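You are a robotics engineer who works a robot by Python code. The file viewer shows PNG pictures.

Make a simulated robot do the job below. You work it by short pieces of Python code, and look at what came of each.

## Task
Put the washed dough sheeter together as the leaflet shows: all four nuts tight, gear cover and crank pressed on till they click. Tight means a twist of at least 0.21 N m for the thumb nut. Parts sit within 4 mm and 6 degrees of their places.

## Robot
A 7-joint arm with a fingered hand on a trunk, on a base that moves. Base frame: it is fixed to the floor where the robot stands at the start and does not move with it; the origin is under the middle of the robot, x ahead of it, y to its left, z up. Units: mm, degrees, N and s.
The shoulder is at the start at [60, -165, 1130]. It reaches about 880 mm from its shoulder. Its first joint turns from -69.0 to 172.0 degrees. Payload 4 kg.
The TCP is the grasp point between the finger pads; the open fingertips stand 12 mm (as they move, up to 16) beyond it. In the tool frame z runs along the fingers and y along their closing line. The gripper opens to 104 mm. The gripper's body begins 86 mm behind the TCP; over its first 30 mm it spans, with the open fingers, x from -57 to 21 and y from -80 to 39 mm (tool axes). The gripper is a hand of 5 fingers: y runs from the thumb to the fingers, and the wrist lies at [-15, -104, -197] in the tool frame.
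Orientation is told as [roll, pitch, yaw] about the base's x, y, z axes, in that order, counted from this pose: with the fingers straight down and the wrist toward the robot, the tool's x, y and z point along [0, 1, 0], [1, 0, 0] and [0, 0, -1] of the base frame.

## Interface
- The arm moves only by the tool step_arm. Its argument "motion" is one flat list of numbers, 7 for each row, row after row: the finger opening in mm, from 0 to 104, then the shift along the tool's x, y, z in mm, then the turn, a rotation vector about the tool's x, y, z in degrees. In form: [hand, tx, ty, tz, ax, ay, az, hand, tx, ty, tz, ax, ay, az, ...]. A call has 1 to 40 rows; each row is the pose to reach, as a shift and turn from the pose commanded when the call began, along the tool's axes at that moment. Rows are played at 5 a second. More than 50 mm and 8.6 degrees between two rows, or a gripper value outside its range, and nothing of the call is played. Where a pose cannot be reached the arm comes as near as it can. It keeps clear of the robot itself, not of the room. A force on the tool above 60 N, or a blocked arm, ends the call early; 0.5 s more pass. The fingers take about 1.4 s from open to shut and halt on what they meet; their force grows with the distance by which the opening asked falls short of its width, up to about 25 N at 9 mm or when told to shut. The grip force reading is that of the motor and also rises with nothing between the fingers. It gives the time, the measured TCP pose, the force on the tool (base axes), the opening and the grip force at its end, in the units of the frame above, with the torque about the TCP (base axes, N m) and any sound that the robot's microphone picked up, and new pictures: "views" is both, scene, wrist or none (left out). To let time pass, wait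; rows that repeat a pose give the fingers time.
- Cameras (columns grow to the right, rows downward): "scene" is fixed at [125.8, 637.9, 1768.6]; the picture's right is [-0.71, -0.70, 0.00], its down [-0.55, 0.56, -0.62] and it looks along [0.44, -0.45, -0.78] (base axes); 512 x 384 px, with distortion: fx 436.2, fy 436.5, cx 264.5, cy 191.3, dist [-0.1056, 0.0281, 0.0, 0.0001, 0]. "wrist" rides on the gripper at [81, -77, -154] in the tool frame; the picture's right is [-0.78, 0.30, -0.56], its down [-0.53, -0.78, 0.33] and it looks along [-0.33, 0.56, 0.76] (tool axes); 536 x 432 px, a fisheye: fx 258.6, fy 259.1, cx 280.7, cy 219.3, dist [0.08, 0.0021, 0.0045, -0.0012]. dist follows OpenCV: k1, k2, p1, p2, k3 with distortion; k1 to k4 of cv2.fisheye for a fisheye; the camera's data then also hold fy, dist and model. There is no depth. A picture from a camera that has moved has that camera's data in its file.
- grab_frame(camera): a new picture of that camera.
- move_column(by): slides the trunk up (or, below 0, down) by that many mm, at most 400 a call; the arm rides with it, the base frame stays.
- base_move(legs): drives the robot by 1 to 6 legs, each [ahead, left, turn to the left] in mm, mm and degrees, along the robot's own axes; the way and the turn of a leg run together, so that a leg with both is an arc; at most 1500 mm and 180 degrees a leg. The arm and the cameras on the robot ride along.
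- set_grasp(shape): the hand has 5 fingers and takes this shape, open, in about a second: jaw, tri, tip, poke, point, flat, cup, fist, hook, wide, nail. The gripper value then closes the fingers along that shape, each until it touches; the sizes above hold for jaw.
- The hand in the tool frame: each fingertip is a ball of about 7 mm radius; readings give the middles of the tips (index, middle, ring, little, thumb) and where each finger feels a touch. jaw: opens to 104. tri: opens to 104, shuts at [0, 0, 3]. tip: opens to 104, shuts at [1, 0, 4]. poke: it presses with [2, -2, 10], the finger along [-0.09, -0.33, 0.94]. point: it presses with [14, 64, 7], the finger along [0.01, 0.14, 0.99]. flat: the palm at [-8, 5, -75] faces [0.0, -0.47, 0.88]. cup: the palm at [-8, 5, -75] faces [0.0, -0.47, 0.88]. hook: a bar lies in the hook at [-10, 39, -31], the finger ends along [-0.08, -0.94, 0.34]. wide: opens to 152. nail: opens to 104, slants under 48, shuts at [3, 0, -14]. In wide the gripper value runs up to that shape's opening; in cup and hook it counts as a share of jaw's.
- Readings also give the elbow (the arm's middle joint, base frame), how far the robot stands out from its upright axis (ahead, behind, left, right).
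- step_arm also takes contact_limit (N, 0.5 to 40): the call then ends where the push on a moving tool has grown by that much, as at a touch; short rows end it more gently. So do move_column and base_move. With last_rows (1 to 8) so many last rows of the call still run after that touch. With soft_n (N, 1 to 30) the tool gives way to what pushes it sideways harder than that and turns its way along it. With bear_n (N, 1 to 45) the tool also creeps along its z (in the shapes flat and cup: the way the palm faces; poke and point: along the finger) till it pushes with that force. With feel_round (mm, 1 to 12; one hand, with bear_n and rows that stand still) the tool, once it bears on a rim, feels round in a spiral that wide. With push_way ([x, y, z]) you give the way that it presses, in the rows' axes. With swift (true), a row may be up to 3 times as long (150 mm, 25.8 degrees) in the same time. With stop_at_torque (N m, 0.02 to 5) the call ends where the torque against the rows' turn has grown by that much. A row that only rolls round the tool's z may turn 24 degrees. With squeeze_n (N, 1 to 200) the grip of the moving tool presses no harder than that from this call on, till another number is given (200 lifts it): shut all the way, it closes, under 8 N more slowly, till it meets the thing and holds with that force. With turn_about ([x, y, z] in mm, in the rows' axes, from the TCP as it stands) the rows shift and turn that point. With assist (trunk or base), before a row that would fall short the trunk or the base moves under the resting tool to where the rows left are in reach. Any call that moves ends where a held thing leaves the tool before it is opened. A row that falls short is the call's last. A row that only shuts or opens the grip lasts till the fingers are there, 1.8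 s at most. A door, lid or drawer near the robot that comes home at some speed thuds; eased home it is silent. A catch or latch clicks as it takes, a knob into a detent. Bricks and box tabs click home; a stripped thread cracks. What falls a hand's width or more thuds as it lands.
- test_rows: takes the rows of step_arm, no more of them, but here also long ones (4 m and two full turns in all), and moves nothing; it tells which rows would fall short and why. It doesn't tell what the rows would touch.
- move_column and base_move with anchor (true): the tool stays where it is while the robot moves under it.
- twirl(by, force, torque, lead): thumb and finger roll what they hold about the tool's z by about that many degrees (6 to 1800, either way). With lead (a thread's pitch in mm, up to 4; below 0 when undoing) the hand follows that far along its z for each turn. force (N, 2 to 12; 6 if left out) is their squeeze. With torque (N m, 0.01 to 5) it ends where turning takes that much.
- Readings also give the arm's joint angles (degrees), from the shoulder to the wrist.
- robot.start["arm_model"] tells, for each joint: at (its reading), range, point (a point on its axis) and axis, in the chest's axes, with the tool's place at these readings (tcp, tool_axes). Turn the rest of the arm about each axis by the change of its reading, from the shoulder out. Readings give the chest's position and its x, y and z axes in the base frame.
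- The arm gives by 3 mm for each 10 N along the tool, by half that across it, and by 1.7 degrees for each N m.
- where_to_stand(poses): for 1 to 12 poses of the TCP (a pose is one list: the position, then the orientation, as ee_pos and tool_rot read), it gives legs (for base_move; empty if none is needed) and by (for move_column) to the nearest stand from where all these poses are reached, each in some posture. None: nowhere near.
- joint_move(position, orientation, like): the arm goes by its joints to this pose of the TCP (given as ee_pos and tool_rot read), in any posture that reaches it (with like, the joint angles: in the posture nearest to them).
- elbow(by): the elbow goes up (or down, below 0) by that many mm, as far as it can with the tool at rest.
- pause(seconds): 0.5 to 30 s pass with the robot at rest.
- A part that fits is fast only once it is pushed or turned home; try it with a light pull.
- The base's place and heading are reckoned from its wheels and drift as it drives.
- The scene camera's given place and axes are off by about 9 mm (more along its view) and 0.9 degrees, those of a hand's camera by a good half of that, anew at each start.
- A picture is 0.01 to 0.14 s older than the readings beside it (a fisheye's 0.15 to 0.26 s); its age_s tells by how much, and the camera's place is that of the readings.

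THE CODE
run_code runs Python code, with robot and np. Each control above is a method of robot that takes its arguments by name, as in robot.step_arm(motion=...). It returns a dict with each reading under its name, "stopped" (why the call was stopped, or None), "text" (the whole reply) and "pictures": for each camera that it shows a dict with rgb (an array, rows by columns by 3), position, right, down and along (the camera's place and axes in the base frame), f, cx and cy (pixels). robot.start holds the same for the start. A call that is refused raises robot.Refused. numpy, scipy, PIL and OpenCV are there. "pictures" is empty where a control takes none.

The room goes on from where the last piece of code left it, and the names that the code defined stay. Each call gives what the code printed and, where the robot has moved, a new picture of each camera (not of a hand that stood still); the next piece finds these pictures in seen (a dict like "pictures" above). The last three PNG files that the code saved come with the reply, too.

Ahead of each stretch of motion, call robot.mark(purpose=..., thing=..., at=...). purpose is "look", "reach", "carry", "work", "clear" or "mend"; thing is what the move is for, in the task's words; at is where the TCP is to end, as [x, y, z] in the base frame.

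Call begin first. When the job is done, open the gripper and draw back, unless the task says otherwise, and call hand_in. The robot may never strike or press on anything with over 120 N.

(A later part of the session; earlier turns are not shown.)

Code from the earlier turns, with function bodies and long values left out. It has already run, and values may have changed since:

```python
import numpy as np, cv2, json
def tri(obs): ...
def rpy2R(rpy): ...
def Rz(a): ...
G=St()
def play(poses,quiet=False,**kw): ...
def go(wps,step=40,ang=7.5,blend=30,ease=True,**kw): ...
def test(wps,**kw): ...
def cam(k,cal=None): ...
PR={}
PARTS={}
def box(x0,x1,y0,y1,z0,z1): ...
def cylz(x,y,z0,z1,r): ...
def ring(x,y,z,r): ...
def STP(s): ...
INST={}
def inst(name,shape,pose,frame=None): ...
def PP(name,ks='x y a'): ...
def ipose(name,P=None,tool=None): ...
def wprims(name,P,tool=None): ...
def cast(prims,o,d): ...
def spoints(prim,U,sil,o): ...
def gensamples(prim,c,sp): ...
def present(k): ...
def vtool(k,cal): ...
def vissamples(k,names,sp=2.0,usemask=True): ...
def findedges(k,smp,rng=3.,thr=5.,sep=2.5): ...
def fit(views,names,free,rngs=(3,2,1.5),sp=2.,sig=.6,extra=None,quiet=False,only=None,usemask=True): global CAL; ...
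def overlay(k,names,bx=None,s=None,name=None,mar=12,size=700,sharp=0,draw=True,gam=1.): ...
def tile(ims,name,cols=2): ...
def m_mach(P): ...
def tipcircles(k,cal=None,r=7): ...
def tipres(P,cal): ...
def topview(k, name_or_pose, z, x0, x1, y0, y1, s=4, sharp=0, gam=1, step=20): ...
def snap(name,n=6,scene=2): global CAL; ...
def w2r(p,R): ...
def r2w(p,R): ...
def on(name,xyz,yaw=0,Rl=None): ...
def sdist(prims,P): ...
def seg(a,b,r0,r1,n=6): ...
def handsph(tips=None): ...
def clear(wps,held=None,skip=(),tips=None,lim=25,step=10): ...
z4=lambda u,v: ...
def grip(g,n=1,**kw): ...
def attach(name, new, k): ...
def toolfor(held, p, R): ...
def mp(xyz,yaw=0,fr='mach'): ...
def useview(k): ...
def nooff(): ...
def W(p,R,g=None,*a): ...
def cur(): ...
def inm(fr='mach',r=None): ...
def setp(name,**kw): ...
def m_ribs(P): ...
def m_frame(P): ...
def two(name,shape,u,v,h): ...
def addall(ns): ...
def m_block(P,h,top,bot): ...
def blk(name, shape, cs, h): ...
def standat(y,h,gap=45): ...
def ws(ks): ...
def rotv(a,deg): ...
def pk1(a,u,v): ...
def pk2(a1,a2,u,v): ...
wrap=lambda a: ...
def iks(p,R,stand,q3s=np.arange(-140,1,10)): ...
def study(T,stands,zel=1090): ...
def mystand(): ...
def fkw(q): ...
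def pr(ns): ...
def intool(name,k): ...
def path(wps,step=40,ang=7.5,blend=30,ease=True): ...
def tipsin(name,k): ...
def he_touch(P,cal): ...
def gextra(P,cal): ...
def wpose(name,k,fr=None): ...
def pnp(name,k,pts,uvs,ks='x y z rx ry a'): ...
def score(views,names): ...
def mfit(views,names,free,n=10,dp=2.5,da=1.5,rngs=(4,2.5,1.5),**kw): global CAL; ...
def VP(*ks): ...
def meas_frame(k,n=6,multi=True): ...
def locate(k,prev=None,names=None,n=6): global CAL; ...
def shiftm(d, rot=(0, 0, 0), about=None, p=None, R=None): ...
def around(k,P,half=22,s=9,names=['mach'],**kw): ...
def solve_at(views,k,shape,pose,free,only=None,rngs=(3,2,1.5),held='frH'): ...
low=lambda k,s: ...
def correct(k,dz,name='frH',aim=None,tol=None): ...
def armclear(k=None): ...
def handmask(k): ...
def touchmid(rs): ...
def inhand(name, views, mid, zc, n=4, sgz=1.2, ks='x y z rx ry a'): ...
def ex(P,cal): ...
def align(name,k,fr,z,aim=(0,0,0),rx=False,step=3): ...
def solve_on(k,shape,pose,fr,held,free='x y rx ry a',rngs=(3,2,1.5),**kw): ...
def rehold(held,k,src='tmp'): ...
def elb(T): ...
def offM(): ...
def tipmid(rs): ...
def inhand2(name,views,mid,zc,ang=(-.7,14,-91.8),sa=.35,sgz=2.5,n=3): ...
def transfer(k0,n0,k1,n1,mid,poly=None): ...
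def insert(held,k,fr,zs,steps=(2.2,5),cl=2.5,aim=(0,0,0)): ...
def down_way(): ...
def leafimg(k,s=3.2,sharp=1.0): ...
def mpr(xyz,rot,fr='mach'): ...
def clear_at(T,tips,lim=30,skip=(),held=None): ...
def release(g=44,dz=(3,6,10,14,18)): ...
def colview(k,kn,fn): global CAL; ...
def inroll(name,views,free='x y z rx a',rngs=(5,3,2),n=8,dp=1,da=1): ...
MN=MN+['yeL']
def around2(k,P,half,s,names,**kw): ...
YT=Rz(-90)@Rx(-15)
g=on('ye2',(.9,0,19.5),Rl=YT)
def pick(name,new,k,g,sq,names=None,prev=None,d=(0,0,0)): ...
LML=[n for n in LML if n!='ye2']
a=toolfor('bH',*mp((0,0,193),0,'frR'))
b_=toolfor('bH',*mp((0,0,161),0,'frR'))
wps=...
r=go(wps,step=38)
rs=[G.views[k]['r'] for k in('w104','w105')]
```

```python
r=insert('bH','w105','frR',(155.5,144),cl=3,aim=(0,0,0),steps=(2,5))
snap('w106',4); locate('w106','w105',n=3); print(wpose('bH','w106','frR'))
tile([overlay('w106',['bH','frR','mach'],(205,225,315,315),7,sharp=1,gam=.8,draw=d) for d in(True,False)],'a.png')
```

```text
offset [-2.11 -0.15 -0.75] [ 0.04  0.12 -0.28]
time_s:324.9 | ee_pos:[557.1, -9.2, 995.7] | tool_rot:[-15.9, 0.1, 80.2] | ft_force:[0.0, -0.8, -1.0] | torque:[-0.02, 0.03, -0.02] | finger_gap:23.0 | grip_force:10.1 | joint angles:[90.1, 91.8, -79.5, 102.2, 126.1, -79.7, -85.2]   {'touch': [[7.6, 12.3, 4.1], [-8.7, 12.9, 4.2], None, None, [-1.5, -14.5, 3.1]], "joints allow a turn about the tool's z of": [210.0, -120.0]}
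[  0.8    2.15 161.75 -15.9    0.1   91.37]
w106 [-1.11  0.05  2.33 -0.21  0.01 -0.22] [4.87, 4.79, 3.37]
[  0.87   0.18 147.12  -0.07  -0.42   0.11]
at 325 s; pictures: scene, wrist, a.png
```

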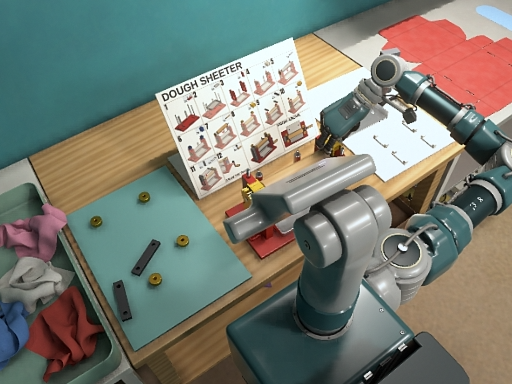

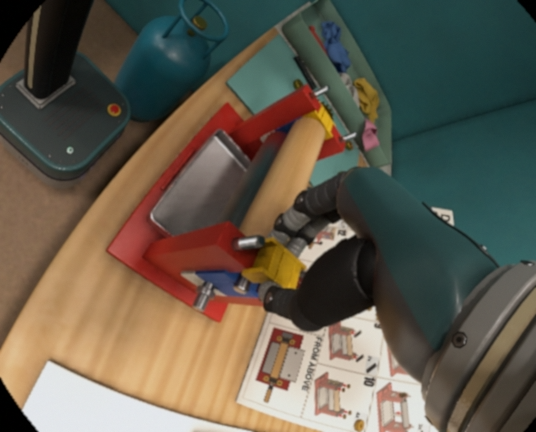

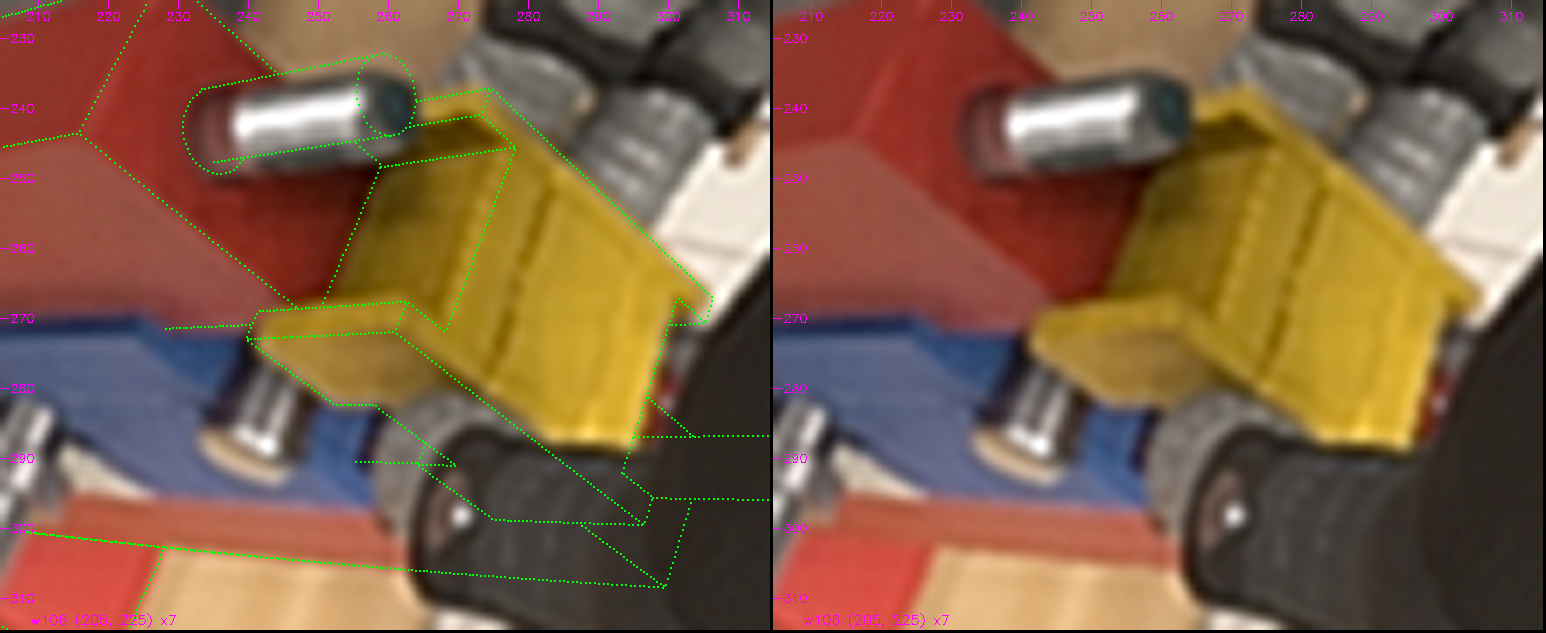

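```python
useview('w106')
r=go([W(*shiftm((-.5,0,-4)),16)],step=1.4,ease=False,contact_limit=2)
robot.mark(purpose='clear',thing='second yellow block',at=list(map(float,G.p+[0,0,60])))
r=release(42,(0,0,4,9,15,20))
G.scene=[n for n in G.scene if n!='bH']; inst('yeR','yellow',[0,0,128.8,0,0,0],'frR'); G.scene.append('yeR')
snap('w107',4); locate('w107','w106',n=2); fit(['w107'],['yeR'],PP('yeR','z'))
tile([overlay('w107',['yeR','frR','mach'],(195,225,305,315),7,sharp=1,gam=.8,draw=d) for d in(True,False)],'a.png')
```

```text
offset [-1.34 -0.1   2.36] [-0.11 -0.28 -0.18]
time_s:325.9 | ee_pos:[557.9, -7.5, 995.4] | tool_rot:[-15.9, 0.0, 80.2] | ft_force:[-1.2, -0.7, 0.6] | torque:[0.02, -0.03, -0.06] | finger_gap:23.0 | grip_force:10.1 | joint angles:[90.0, 91.7, -79.4, 102.2, 126.1, -79.7, -85.1] | STOP: stopped in row 3: the force on the tool changed by as much as was asked; the commanded pose now lies on the row's line, as far along as the tool got {'touch': [[7.6, 12.7, 4.7], [-9.2, 11.7, 3.7], None, None, [-1.1, -14.9, 3.0]], "joints allow a turn about the tool's z of": [210.0, -120.0], 'stopped in row 3': "the force on the tool changed by as much as was asked; the commanded pose now lies on the row's line, as far along as the tool got"}
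time_s:328.4 | ee_pos:[558.4, -9.6, 1015.3] | tool_rot:[-15.9, 0.0, 80.2] | ft_force:[0.3, 0.7, 0.5] | torque:[0.01, -0.01, -0.02] | finger_gap:42.8 | grip_force:0.1 | joint angles:[91.2, 90.9, -77.3, 101.3, 126.3, -82.5, -83.3]   {"joints allow a turn about the tool's z of": [170.0, -110.0]}
w107 [-0.54  0.84  0.04 -0.22  0.07 -0.25] [4.96, 4.83]
yeR.z=129.90(0.27)
{'w107': (146, 0.3)}
at 328 s; pictures: scene, wrist, a.png
```

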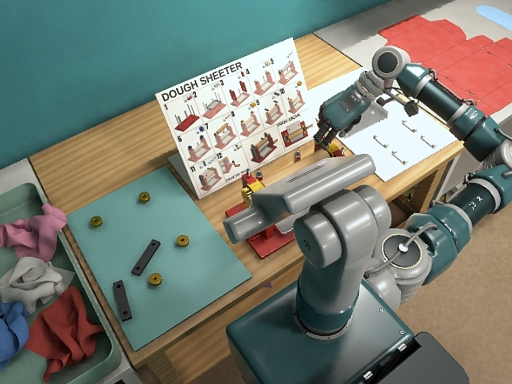

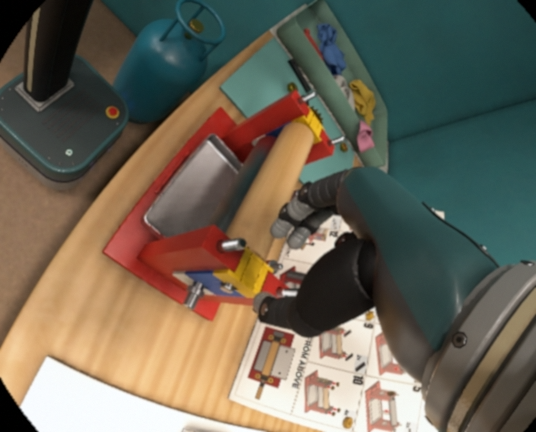

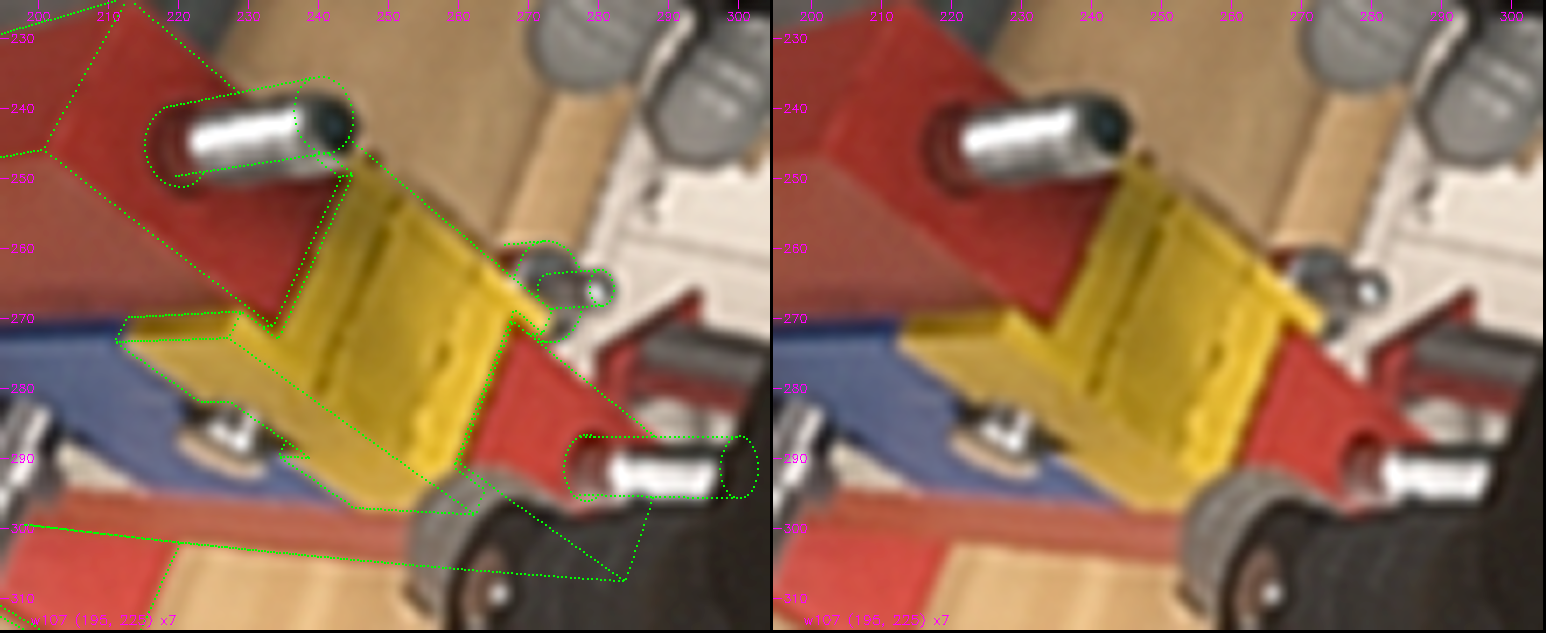

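```python
MN=MN+['yeR']; setp('yeR',z=129.3)
PR.update(rr=4.0,rch=0.8)
def m_mach(P):
    o=[box(P['px0'],P['px1'],P['py0'],P['py1'],-P['pt'],0)]
    for b in(-1,1): o+=[cylz(P['pox'],b*P['poy'],0,P['poh'],P['por']),cylz(P['pox'],b*P['poy'],P['poh'],P['poh']+P['pinh'],P['pinr'])]
    return o
PARTS['mach']=m_mach
PARTS['rod']=lambda P:[cylz(0,0,0,P['rh']-P['rch'],P['rr']),ring(0,0,P['rh'],P['rr']-P['rch'])]
RODS=['rFL','rBL','rFR','rBR']
for n,(a,b_) in zip(RODS,[(-1,1),(1,1),(-1,-1),(1,-1)]): inst(n,'rod',[a*PR['rdx']+.5,b_*PR['rdy']-.5,0,0,0,0],'mach')
G.scene+=RODS
for k in G.views:
    if 'inst' in G.views[k] and 'mach' in G.views[k]['inst']: G.views[k]['inst']=list(G.views[k]['inst'])+[n for n in RODS if n not in G.views[k]['inst']]
MN=MN+RODS; LML=LML+RODS
for k in G.views:
    if k[1:].isdigit() and int(k[1:])>=50 and 'inst' in G.views[k]: G.views[k]['inst']=[n for n in G.views[k]['inst'] if n not in('bH','bT','rH')]
V=['w55','w65','w70','w71','w73','w80','w87','w91','w92','w94','w101','w107','w74','w75']
import time; t=time.time()
fit(V,['mach','frL','frR']+RODS+['leaf','wmat','gmat','steelM','woodM'],sum([PP(n,'x y') for n in RODS],[])+['rh','rr','Fh','Ft','Fw','Fs','Fhr']+PP('frL')+PP('frR')+VP(*V),rngs=(2.5,1.5),sp=3); print(time.time()-t)
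tile([around2(k,ipose(n)[0]+[0,0,168],h,s,RODS+['frL','frR'],sharp=.8,gam=.8) for k,n,h,s in(('w73','rFL',50,5),('w71','rBL',31,8),('w94','rFL',31,8),('w107','rFR',31,8),('w101','rFL',31,8),('w107','rBR',31,8))],'a.png',3)
```

```text
rFL.x=-35.29(0.13) rFL.y=110.14(0.07) rBL.x=37.14(0.34) rBL.y=110.22(0.08) rFR.x=-35.45(0.17) rFR.y=-111.27(0.29) rBR.x=37.55(8.81) rBR.y=-110.51(4.64) rh=176.39(0.25) rr=3.92(0.03) Fh=151.40(0.12) Ft=9.80(0.02) Fw=49.94(0.06) Fs=15.80(0.04) Fhr=5.01(0.06) frL.x=0.34(0.06) frL.y=110.89(0.04) frL.a=-0.15(0.04) frR.x=1.41(0.11) frR.y=-110.09(0.14) frR.a=0.25(0.13) v_w55_0=-1.46(0.17) v_w55_1=0.85(0.16) v_w55_2=0.56(0.23) v_w55_3=-0.24(0.05) v_w55_4=0.01(0.04) v_w55_5=-0.16(0.03) v_w65_0=0.09(0.18) v_w65_1=1.45(0.12) v_w65_2=-0.15(0.24) v_w65_3=-0.21(0.05) v_w65_4=0.00(0.06) v_w65_5=-0.08(0.04) v_w70_0=-4.40(0.14) v_w70_1=-2.08(0.12) v_w70_2=6.26(0.23) v_w70_3=-0.01(0.04) v_w70_4=0.25(0.04) v_w70_5=-0.22(0.03) v_w71_0=-2.63(0.07) v_w71_1=-0.60(0.05) v_w71_2=2.68(0.15) v_w71_3=0.08(0.03) v_w71_4=0.19(0.03) v_w71_5=-0.25(0.03) v_w73_0=-2.29(0.06) v_w73_1=-1.92(0.05) v_w73_2=-0.22(0.11) v_w73_3=-0.01(0.03) v_w73_4=0.07(0.03) v_w73_5=-0.25(0.02) v_w80_0=-0.96(0.14) v_w80_1=1.41(0.14) v_w80_2=-0.71(0.27) v_w80_3=-0.08(0.05) v_w80_4=0.04(0.05) v_w80_5=-0.02(0.04) v_w87_0=-1.74(0.15) v_w87_1=0.30(0.15) v_w87_2=-0.47(0.25) v_w87_3=-0.25(0.05) v_w87_4=-0.04(0.05) v_w87_5=-0.25(0.03) v_w91_0=-3.92(0.13) v_w91_1=-0.79(0.11) v_w91_2=4.54(0.23) v_w91_3=0.06(0.04) v_w91_4=0.23(0.04) v_w91_5=-0.27(0.03) v_w92_0=-3.92(0.09) v_w92_1=-1.77(0.07) v_w92_2=2.70(0.18) v_w92_3=0.04(0.04) v_w92_4=0.23(0.04) v_w92_5=-0.24(0.03) v_w94_0=-3.21(0.06) v_w94_1=-1.47(0.05) v_w94_2=-0.25(0.14) v_w94_3=0.08(0.03) v_w94_4=0.07(0.03) v_w94_5=-0.27(0.02) v_w101_0=0.70(0.17) v_w101_1=0.70(0.18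) v_w101_2=-3.34(0.29) v_w101_3=-0.18(0.05) v_w101_4=0.03(0.06) v_w101_5=0.00(0.04) v_w107_0=-0.75(0.17) v_w107_1=1.06(0.16) v_w107_2=0.34(0.22) v_w107_3=-0.24(0.04) v_w107_4=0.07(0.06) v_w107_5=-0.27(0.03) v_w74_0=-0.34(0.10) v_w74_1=2.67(0.07) v_w74_2=0.33(0.20) v_w74_3=-0.24(0.04) v_w74_4=0.09(0.05) v_w74_5=-0.02(0.03) v_w75_0=-1.15(0.07) v_w75_1=1.67(0.06) v_w75_2=0.87(0.17) v_w75_3=-0.29(0.04) v_w75_4=0.23(0.04) v_w75_5=0.02(0.03)
{'w55': (1252, 0.25), 'w65': (859, 0.29), 'w70': (1243, 0.32), 'w71': (1441, 0.25), 'w73': (1800, 0.31), 'w80': (873, 0.3), 'w87': (1358, 0.33), 'w91': (1359, 0.34), 'w92': (1499, 0.34), 'w94': (1820, 0.3), 'w101': (839, 0.34), 'w107': (1398, 0.26), 'w74': (1233, 0.25), 'w75': (1201, 0.29)}
12.812434196472168
at 328 s; pictures: a.png
```

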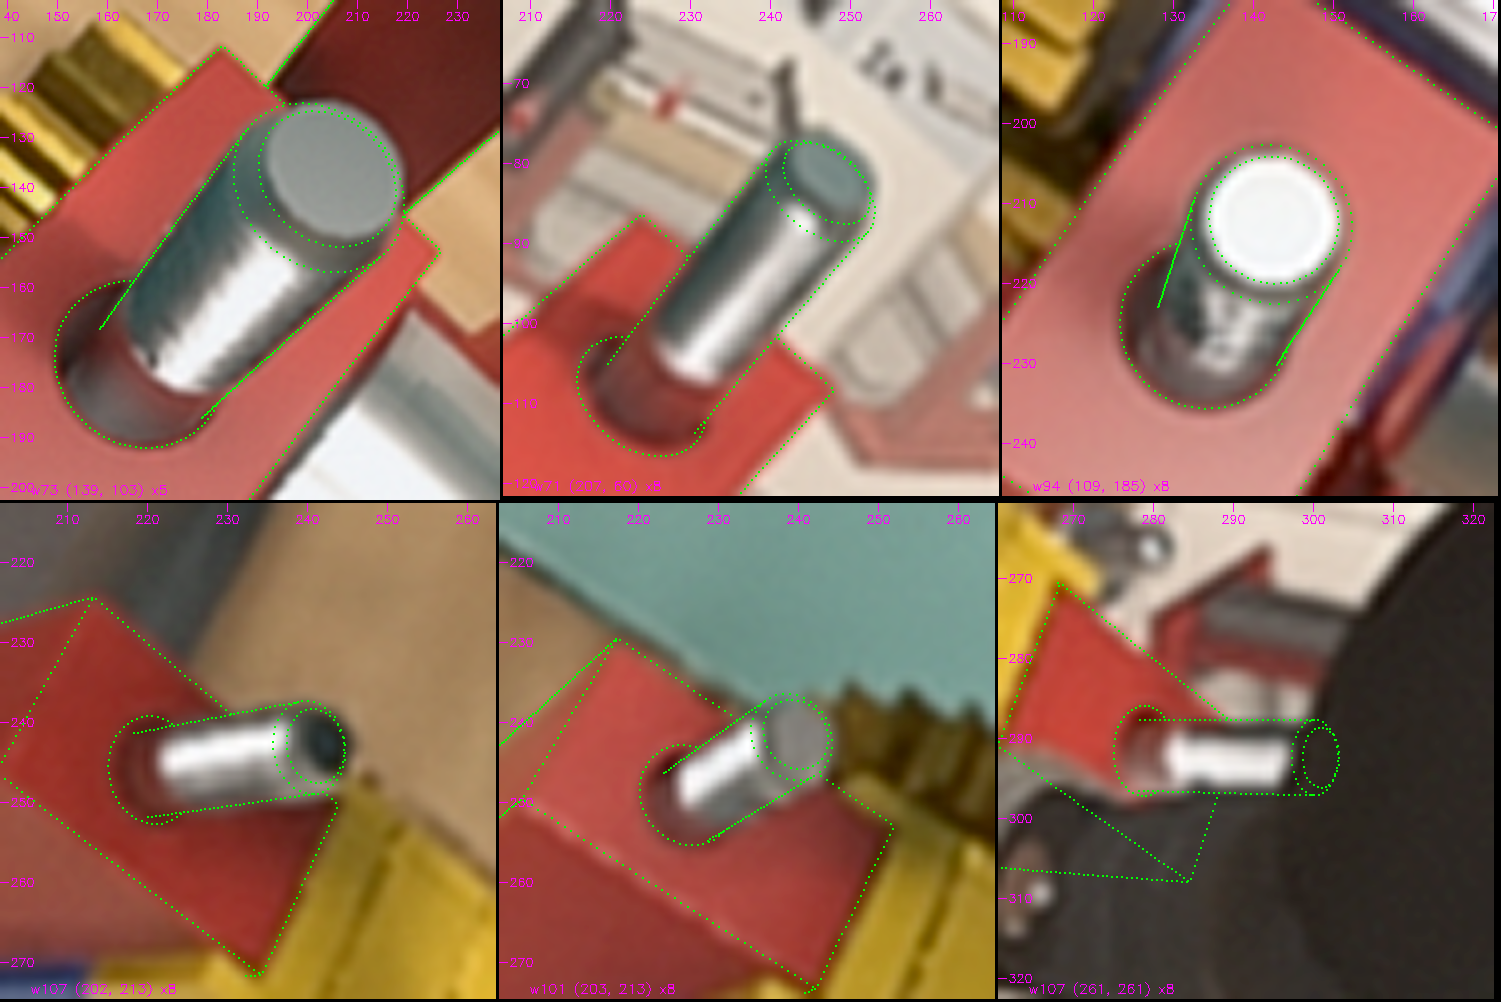

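```python
setp('rBR',x=37.0,y=-111.2)
print(tri([(cam('w95'),(229.7,241.8)),(cam('w82'),(199.3,415)),(cam('w98'),(286.5,203.5)),(cam('w74'),(268,162))]))
print(tri([(cam('w102'),(167.3,311.5)),(cam('w103'),(195,312)),(cam('w81'),(334,345.5)),(cam('w82'),(382.7,347))]))
print(ipose('tab'))
V=['w56','w57','w81','w82','w83','w95','w96','w97','w98','w74','w75']
fit(V,['barA','barB','gmat'],PP('barA')+PP('barB')+['Bh','Bl','Bw','Bhr'],rngs=(2,1.5))
tile([around2(k,ipose(n)[0],h,s,['barA','barB'],sharp=.8,gam=.55,draw=d) for k,n,h,s in(('w57','barB',110,3),('w97','barB',55,6),('w97','barA',66,5)) for d in(True,False)],'a.png',2)
```

```text
(array([662.54, 484.05, 844.38]), array([-0.74, -0.55,  0.45,  0.29, -0.13,  0.11, -0.57,  0.02]))
(array([883.59, 357.26, 843.98]), array([ 0.39,  0.19, -1.26, -0.39,  0.58,  0.42,  0.79,  1.7 ]))
(array([  0. ,   0. , 828.2]), array([[1., 0., 0.],
       [0., 1., 0.],
       [0., 0., 1.]]))
barA.x=677.67(0.06) barA.y=569.88(0.04) barA.a=-21.82(0.06) barB.x=731.30(0.05) barB.y=462.78(0.06) barB.a=-68.22(0.08) Bh=8.98(0.08) Bl=50.01(0.05) Bw=10.97(0.03) Bhr=4.66(0.05)
{'w56': (1105, 0.19), 'w57': (1130, 0.22), 'w81': (728, 0.2), 'w82': (792, 0.36), 'w83': (793, 0.29), 'w95': (986, 0.16), 'w96': (1325, 0.16), 'w97': (1529, 0.15), 'w98': (1534, 0.18), 'w74': (872, 0.24), 'w75': (1051, 0.38)}
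at 328 s; pictures: a.png
```

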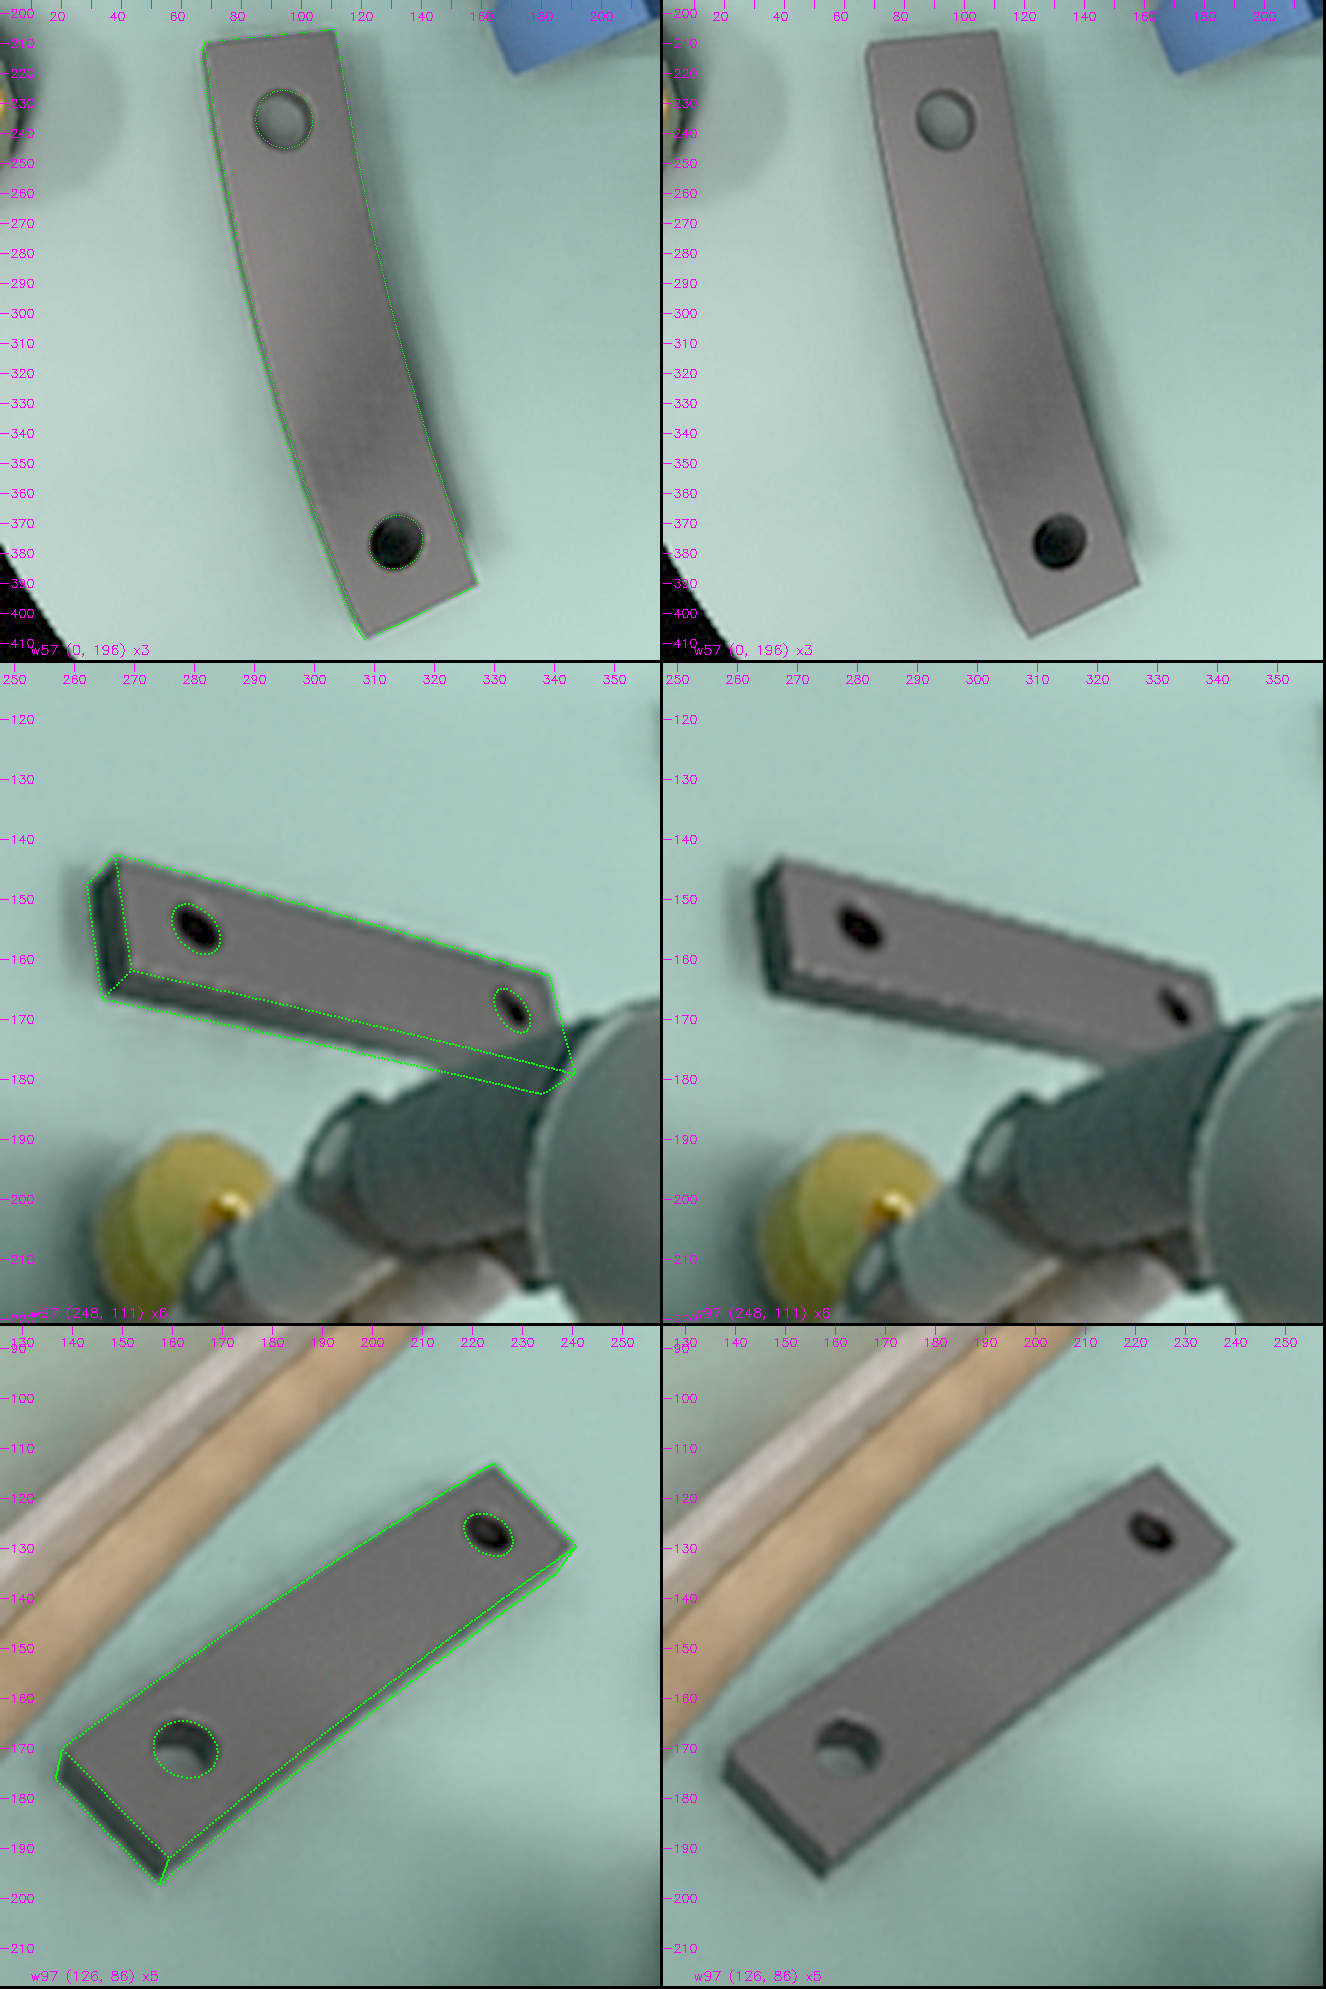

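```python
PR.update(Nh=15.5); setp('nutB',x=662.5,y=484); setp('nutD',x=883.6,y=357.3); setp('nutA',x=700,y=371); setp('nutC',x=910,y=494)
PARTS['nut']=lambda P:[cylz(0,0,0,P['Nh'],P['Nr']),ring(0,0,P['Nh'],P['Nhr'])]
def topsonly(k,s): return 1.
NUTS=['nutA','nutB','nutC','nutD']
V=['w56','w81','w82','w95','w96','w97','w98','w74','w102','w103','w70','w91']
fit(V,NUTS,sum([PP(n,'x y') for n in NUTS],[])+['Nh','Nr','Nhr'],rngs=(3,2,1.5))
tile([around2(k,ipose(n)[0]+[0,0,8],h,s,NUTS,sharp=.8,gam=.7) for k,n,h,s in(('w103','nutD',40,5),('w102','nutD',28,7),('w82','nutB',33,6),('w74','nutA',20,10),('w56','nutC',20,10),('w96','nutB',25,8))],'b.png',3)
nooff()
g=on('barB',(0,0,11.5),Rl=Rz(90)); pre=(g[0]+[0,0,55],g[1])
wps=[(G.p+[0,0,28],G.R,42),W(np.array([650,290,1045.]),rpy2R([-5,0,40]),36),W(g[0]+[-10,-15,110],g[1],36),W(*pre,36)]
test(wps+[W(*g,36)]); clear(wps+[W(*g,36)],lim=25)
c=[x for x in iks(*g,mystand()) if x[0][5]<0 and x[0][4]>-20 and x[2][2]>1050]
for x in c: print(np.round(x[0]).astype(int).tolist(),round(x[1]),np.round(x[2]).astype(int).tolist())
```

```text
nutA.x=700.31(0.24) nutA.y=371.25(0.24) nutB.x=662.69(0.12) nutB.y=483.79(0.13) nutC.x=909.93(0.35) nutC.y=494.28(0.20) nutD.x=883.84(0.10) nutD.y=357.30(0.12) Nh=15.26(0.15) Nr=14.46(0.06) Nhr=4.05(0.12)
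{'w56': (148, 0.45), 'w81': (171, 0.3), 'w82': (152, 0.53), 'w95': (201, 0.33), 'w96': (200, 0.43), 'w97': (144, 0.34), 'w98': (152, 0.38), 'w74': (134, 0.4), 'w102': (103, 0.31), 'w103': (132, 0.39), 'w70': (124, 0.58), 'w91': (104, 0.5)}
every row is in reach
fingertips at the last pose, as now bent (base frame): [[752.0, 482.0, 833.0], [759.0, 466.0, 833.0], [732.0, 437.0, 894.0], [735.0, 427.0, 900.0], [703.0, 452.0, 835.0]]
clearance {'gmat/fing': (0.5, '66/66'), 'gmat/thumb': (0.8, '66/66'), 'barB/fing': (9.9, '66/66'), 'barB/thumb': (10.3, '66/66'), 'rBL/fing': (24.8, '22/66')}
[118, -3, -140, 103, 52, -28, 105] 7 [545, 223, 1279]
[110, 5, -130, 103, 54, -38, 91] 17 [554, 175, 1238]
[102, 11, -120, 103, 53, -46, 82] 27 [557, 141, 1191]
[93, 15, -110, 103, 51, -54, 74] 37 [555, 120, 1143]
[84, 17, -100, 103, 48, -61, 67] 40 [548, 109, 1096]
at 328 s; pictures: scene, wrist, b.png
```

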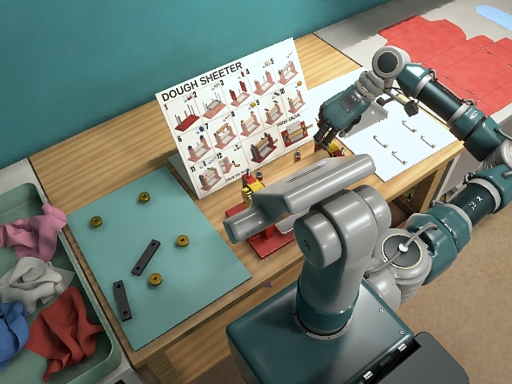

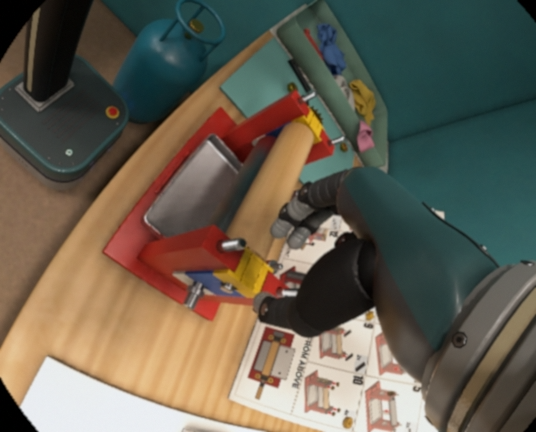

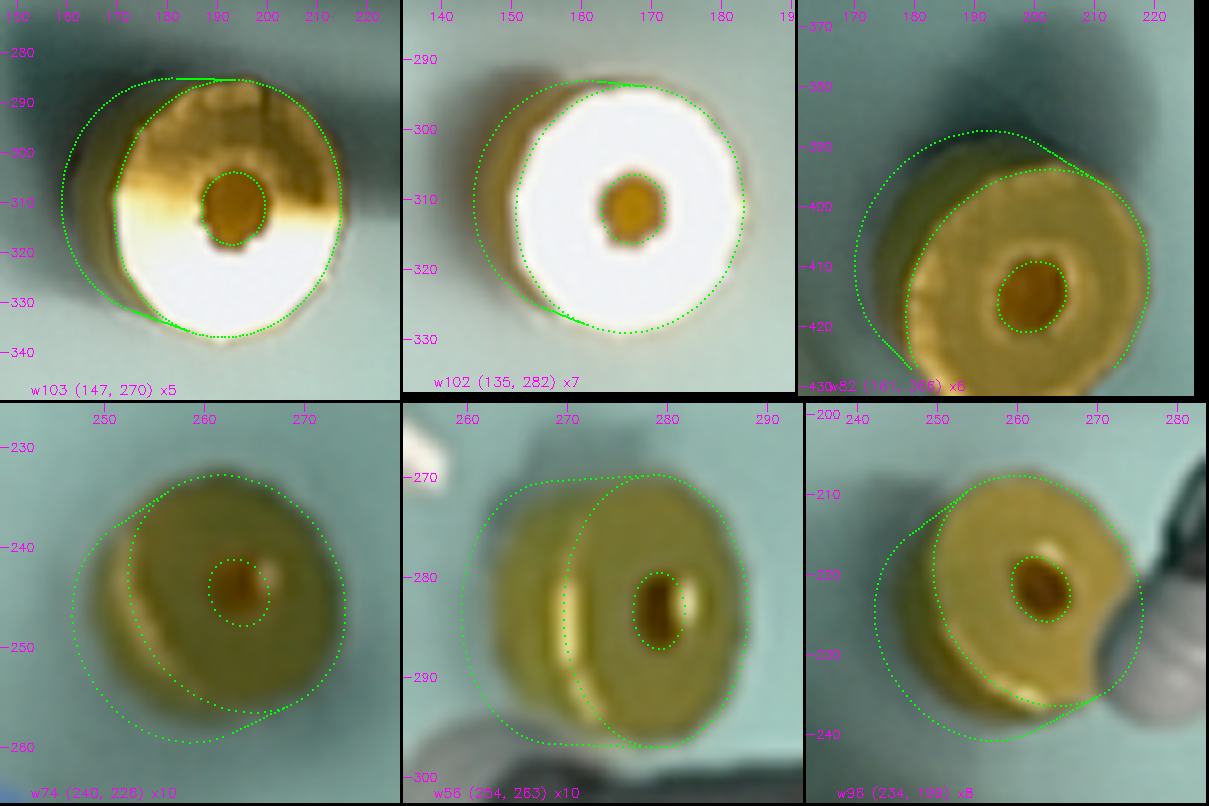

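```python
PR.update(Nz=5.,Nb=8.); PARTS['nut']=lambda P:[cylz(0,0,P['Nz'],P['Nh'],P['Nr']),cylz(0,0,0,P['Nz'],P['Nb']),ring(0,0,P['Nh'],P['Nhr'])]
fit(V,NUTS,sum([PP(n,'x y') for n in NUTS],[])+['Nh','Nr','Nhr','Nz'],rngs=(2,1.5))
LML=LML+NUTS
robot.mark(purpose='reach',thing='first black bar',at=list(map(float,W(*g)[0])))
r=go(wps,step=40); print(r['elbow'],armclear())
snap('w108',6); locate('w108',None,LML,n=6)
fit(['w108'],['barB'],PP('barB'),rngs=(2,1.5))
im=overlay('w108',['barB','barA','gmat']+NUTS,(60,60,480,420),2.4,name='a.png')
```

```text
nutA.x=700.11(0.22) nutA.y=371.13(0.21) nutB.x=662.76(0.11) nutB.y=483.77(0.12) nutC.x=909.66(0.32) nutC.y=494.18(0.21) nutD.x=883.94(0.10) nutD.y=357.33(0.12) Nh=15.16(0.14) Nr=14.57(0.06) Nhr=4.01(0.12) Nz=5.23(0.23)
{'w56': (149, 0.39), 'w81': (185, 0.21), 'w82': (158, 0.4), 'w95': (204, 0.28), 'w96': (226, 0.32), 'w97': (175, 0.32), 'w98': (173, 0.42), 'w74': (155, 0.32), 'w102': (99, 0.36), 'w103': (137, 0.49), 'w70': (131, 0.47), 'w91': (108, 0.36)}
time_s:332.1 | ee_pos:[729.1, 464.2, 894.0] | tool_rot:[-0.1, 0.2, 21.5] | ft_force:[0.4, 0.4, 0.6] | torque:[0.0, 0.01, 0.01] | finger_gap:35.3 | grip_force:0.0 | joint angles:[87.0, 18.8, -93.0, 105.7, 53.7, -67.7, 62.7]   {"joints allow a turn about the tool's z of": [140.0, -190.0]}
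[540.4, 107.3, 1111.0] {'rFL': 51, 'rBL': 68}
w108 [ 0.56  0.19  1.46 -0.09  0.33  0.03] [5.26, 5.26, 5.26, 5.26, 4.82, 3.59]
barB.x=731.28(0.17) barB.y=462.57(0.32) barB.a=-68.08(0.25)
{'w108': (185, 0.14)}
at 332 s; pictures: scene, wrist, a.png
```

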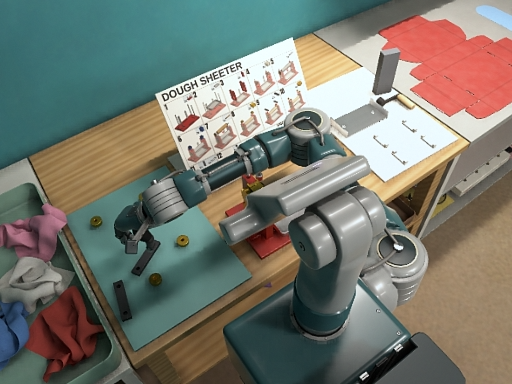

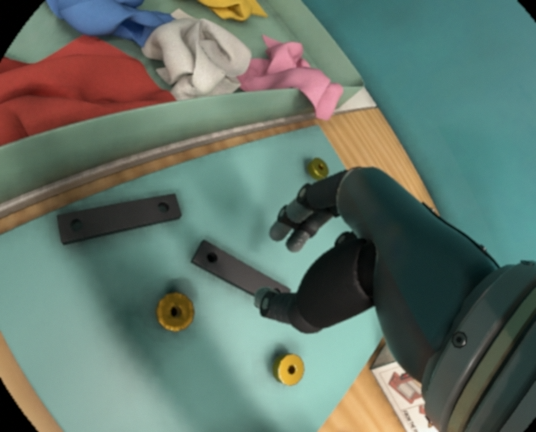

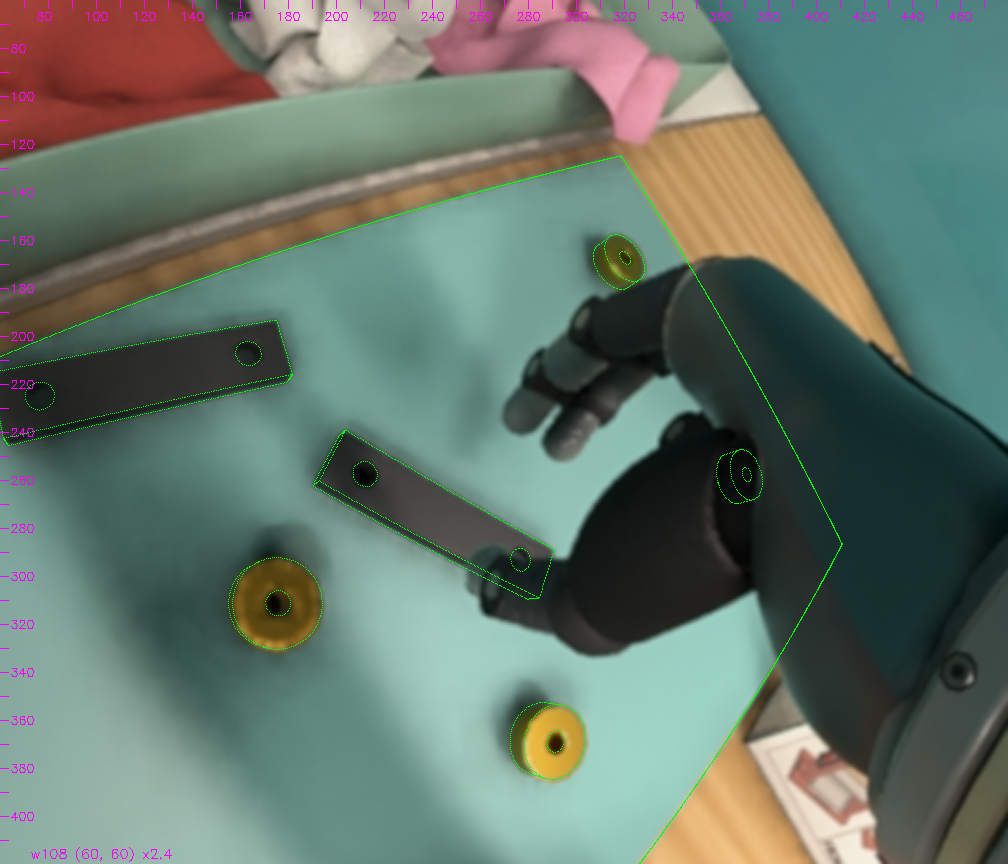

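```python
useview('w108')
g=on('barB',(0,.5,8),Rl=Rz(90))
r=go([W(g[0]+[0,0,14],g[1],36)],step=14)
r=go([W(*g,36)],step=2.5,ease=False,contact_limit=3)
print(r['elbow'],armclear())
snap('w109',4); locate('w109','w108',LML,n=4); print(tipsin('barB','w109')[[0,1,4]])
im=overlay('w109',['barB','gmat'],(190,190,350,340),5,name='a.png',gam=.7)
```

```text
offset [-0.39 -1.1  -0.21] [-0.22  0.46 -0.1 ]
time_s:333.4 | ee_pos:[731.0, 464.1, 848.9] | tool_rot:[0.2, -0.5, 21.5] | ft_force:[0.1, 0.2, -0.8] | torque:[0.0, -0.02, 0.02] | finger_gap:35.3 | grip_force:0.0 | joint angles:[82.6, 18.6, -96.1, 104.3, 47.6, -64.3, 64.6]   {"joints allow a turn about the tool's z of": [140.0, -190.0]}
time_s:335.1 | ee_pos:[730.1, 464.5, 840.7] | tool_rot:[0.2, -0.5, 21.5] | ft_force:[0.5, 0.2, -0.3] | torque:[0.0, -0.02, -0.01] | finger_gap:35.9 | grip_force:0.0 | joint angles:[81.6, 18.5, -96.4, 103.8, 46.5, -63.7, 64.6] | STOP: stopped in row 6: the force on the tool changed by as much as was asked; the commanded pose now lies on the row's line, as far along as the tool got {'touch': [None, None, None, None, [4.1, -28.5, 12.7]], "joints allow a turn about the tool's z of": [130.0, -190.0], 'stopped in row 6': "the force on the tool changed by as much as was asked; the commanded pose now lies on the row's line, as far along as the tool got"}
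[540.4, 109.0, 1076.7] {'frL': 34, 'blL': 56, 'woodM': 35, 'yeL': 33, 'rFL': 10, 'rBL': 37, 'rFR': 68}
w109 [-0.05 -0.73 -0.59 -0.2   0.3  -0.04] [5.1, 5.02, 4.23, 4.2]
[[ -8.1   25.65   6.31]
 [ 10.11  26.97   6.98]
 [  1.17 -24.39   7.88]]
at 335 s; pictures: scene, wrist, a.png
```

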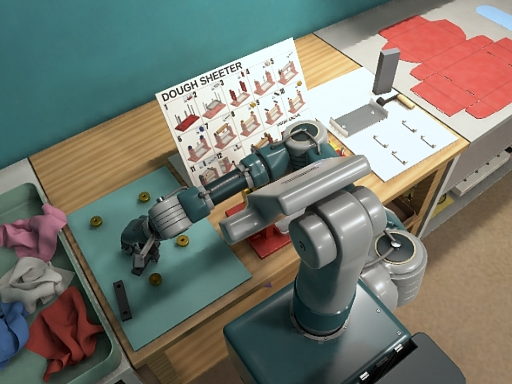

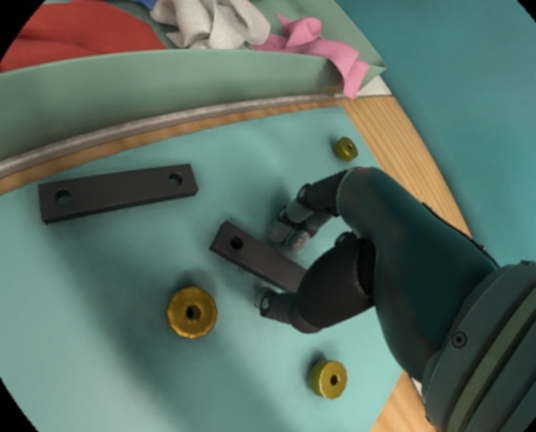

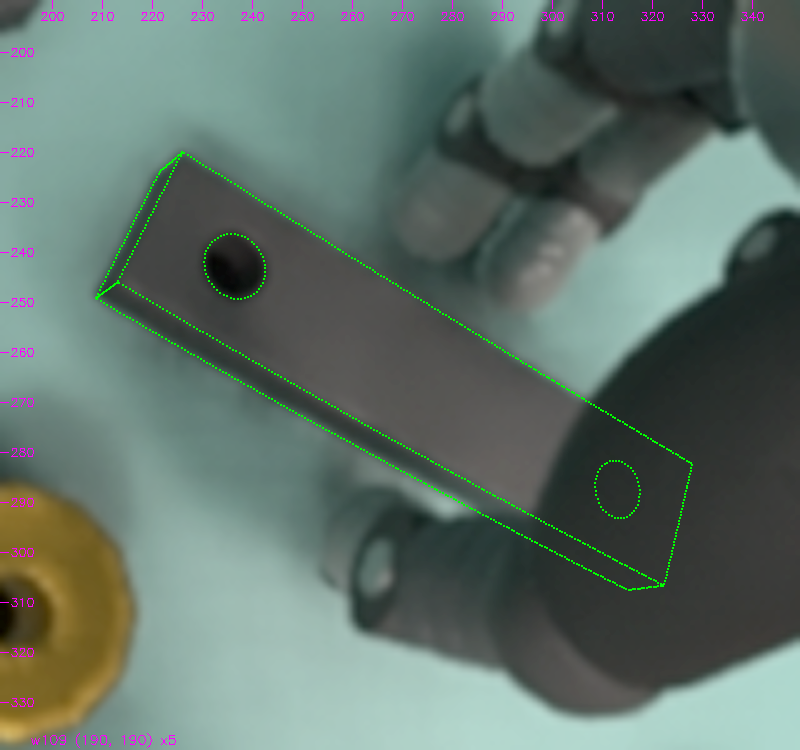

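```python
def pick(name,new,k,g,sq,names=None,prev=None,d=(0,0,0),n=3,**kw):
    q=(G.p+np.array(d,float),G.R.copy(),g)
    r=play([q]*n,squeeze_n=sq,**kw)
    if r['grip_force']<.75*sq: r=grip(g,3)
    print(r['fingertips'])
    snap(k,4); locate(k,prev,[n for n in (names or LML) if n!=name],n=2)
    inst(name+'g',INST[name][0],[PR[name+'.'+a] for a in'x y z rx ry a'.split()],INST[name][1]); G.views[k]['inst']=[n if n!=name else name+'g' for n in G.scene]
    fit([k],[name+'g'],PP(name+'g'),rngs=(4,3,2)); print(tipsin(name+'g',k)[[0,1,4]])
    attach(name+'g',new,k); G.scene=[n for n in G.scene if n!=name]; print([round(PR[a],2) for a in PP(new,'x y z rx ry a')])
    G.views[k]['inst']=list(G.scene)
    return r
r=pick('barB','aH','w110',10,12,prev='w109',bear_n=2)
LML=[n for n in LML if n!='barB']
im=overlay('w110',['aH'],(190,190,350,340),5,name='a.png',gam=.7)
```

```text
time_s:337.0 | ee_pos:[730.0, 464.4, 840.3] | tool_rot:[0.2, -0.5, 21.5] | ft_force:[-0.4, 0.4, 2.9] | torque:[-0.01, 0.02, -0.02] | finger_gap:19.6 | grip_force:11.8 | joint angles:[81.5, 18.5, -96.4, 103.8, 46.4, -63.6, 64.6]   {'mean force': [-0.31, 0.24, 2.8], 'touch': [[7.2, 12.4, 4.3], [-8.9, 11.2, 3.0], None, None, [1.1, -11.8, 4.3]], "joints allow a turn about the tool's z of": [130.0, -190.0]}
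[[8.0, 16.6, 4.8], [-9.3, 16.5, 3.6], [-25.0, -6.4, -64.9], [-36.3, -5.5, -70.5], [0.0, -15.9, 3.4]]
w110 [ 0.05 -0.7  -0.64 -0.16  0.25 -0.04] [5.05, 5.05]
barBg.x=732.04(0.21) barBg.y=462.82(0.24) barBg.a=-70.05(0.36)
{'w110': (170, 0.17)}
[[ -7.36  16.65   5.64]
 [  9.94  17.07   6.8 ]
 [  1.61 -15.6    6.96]]
[-0.27, 1.13, -10.39, -0.1, -0.14, -91.71]
at 337 s; pictures: scene, wrist, a.png
```

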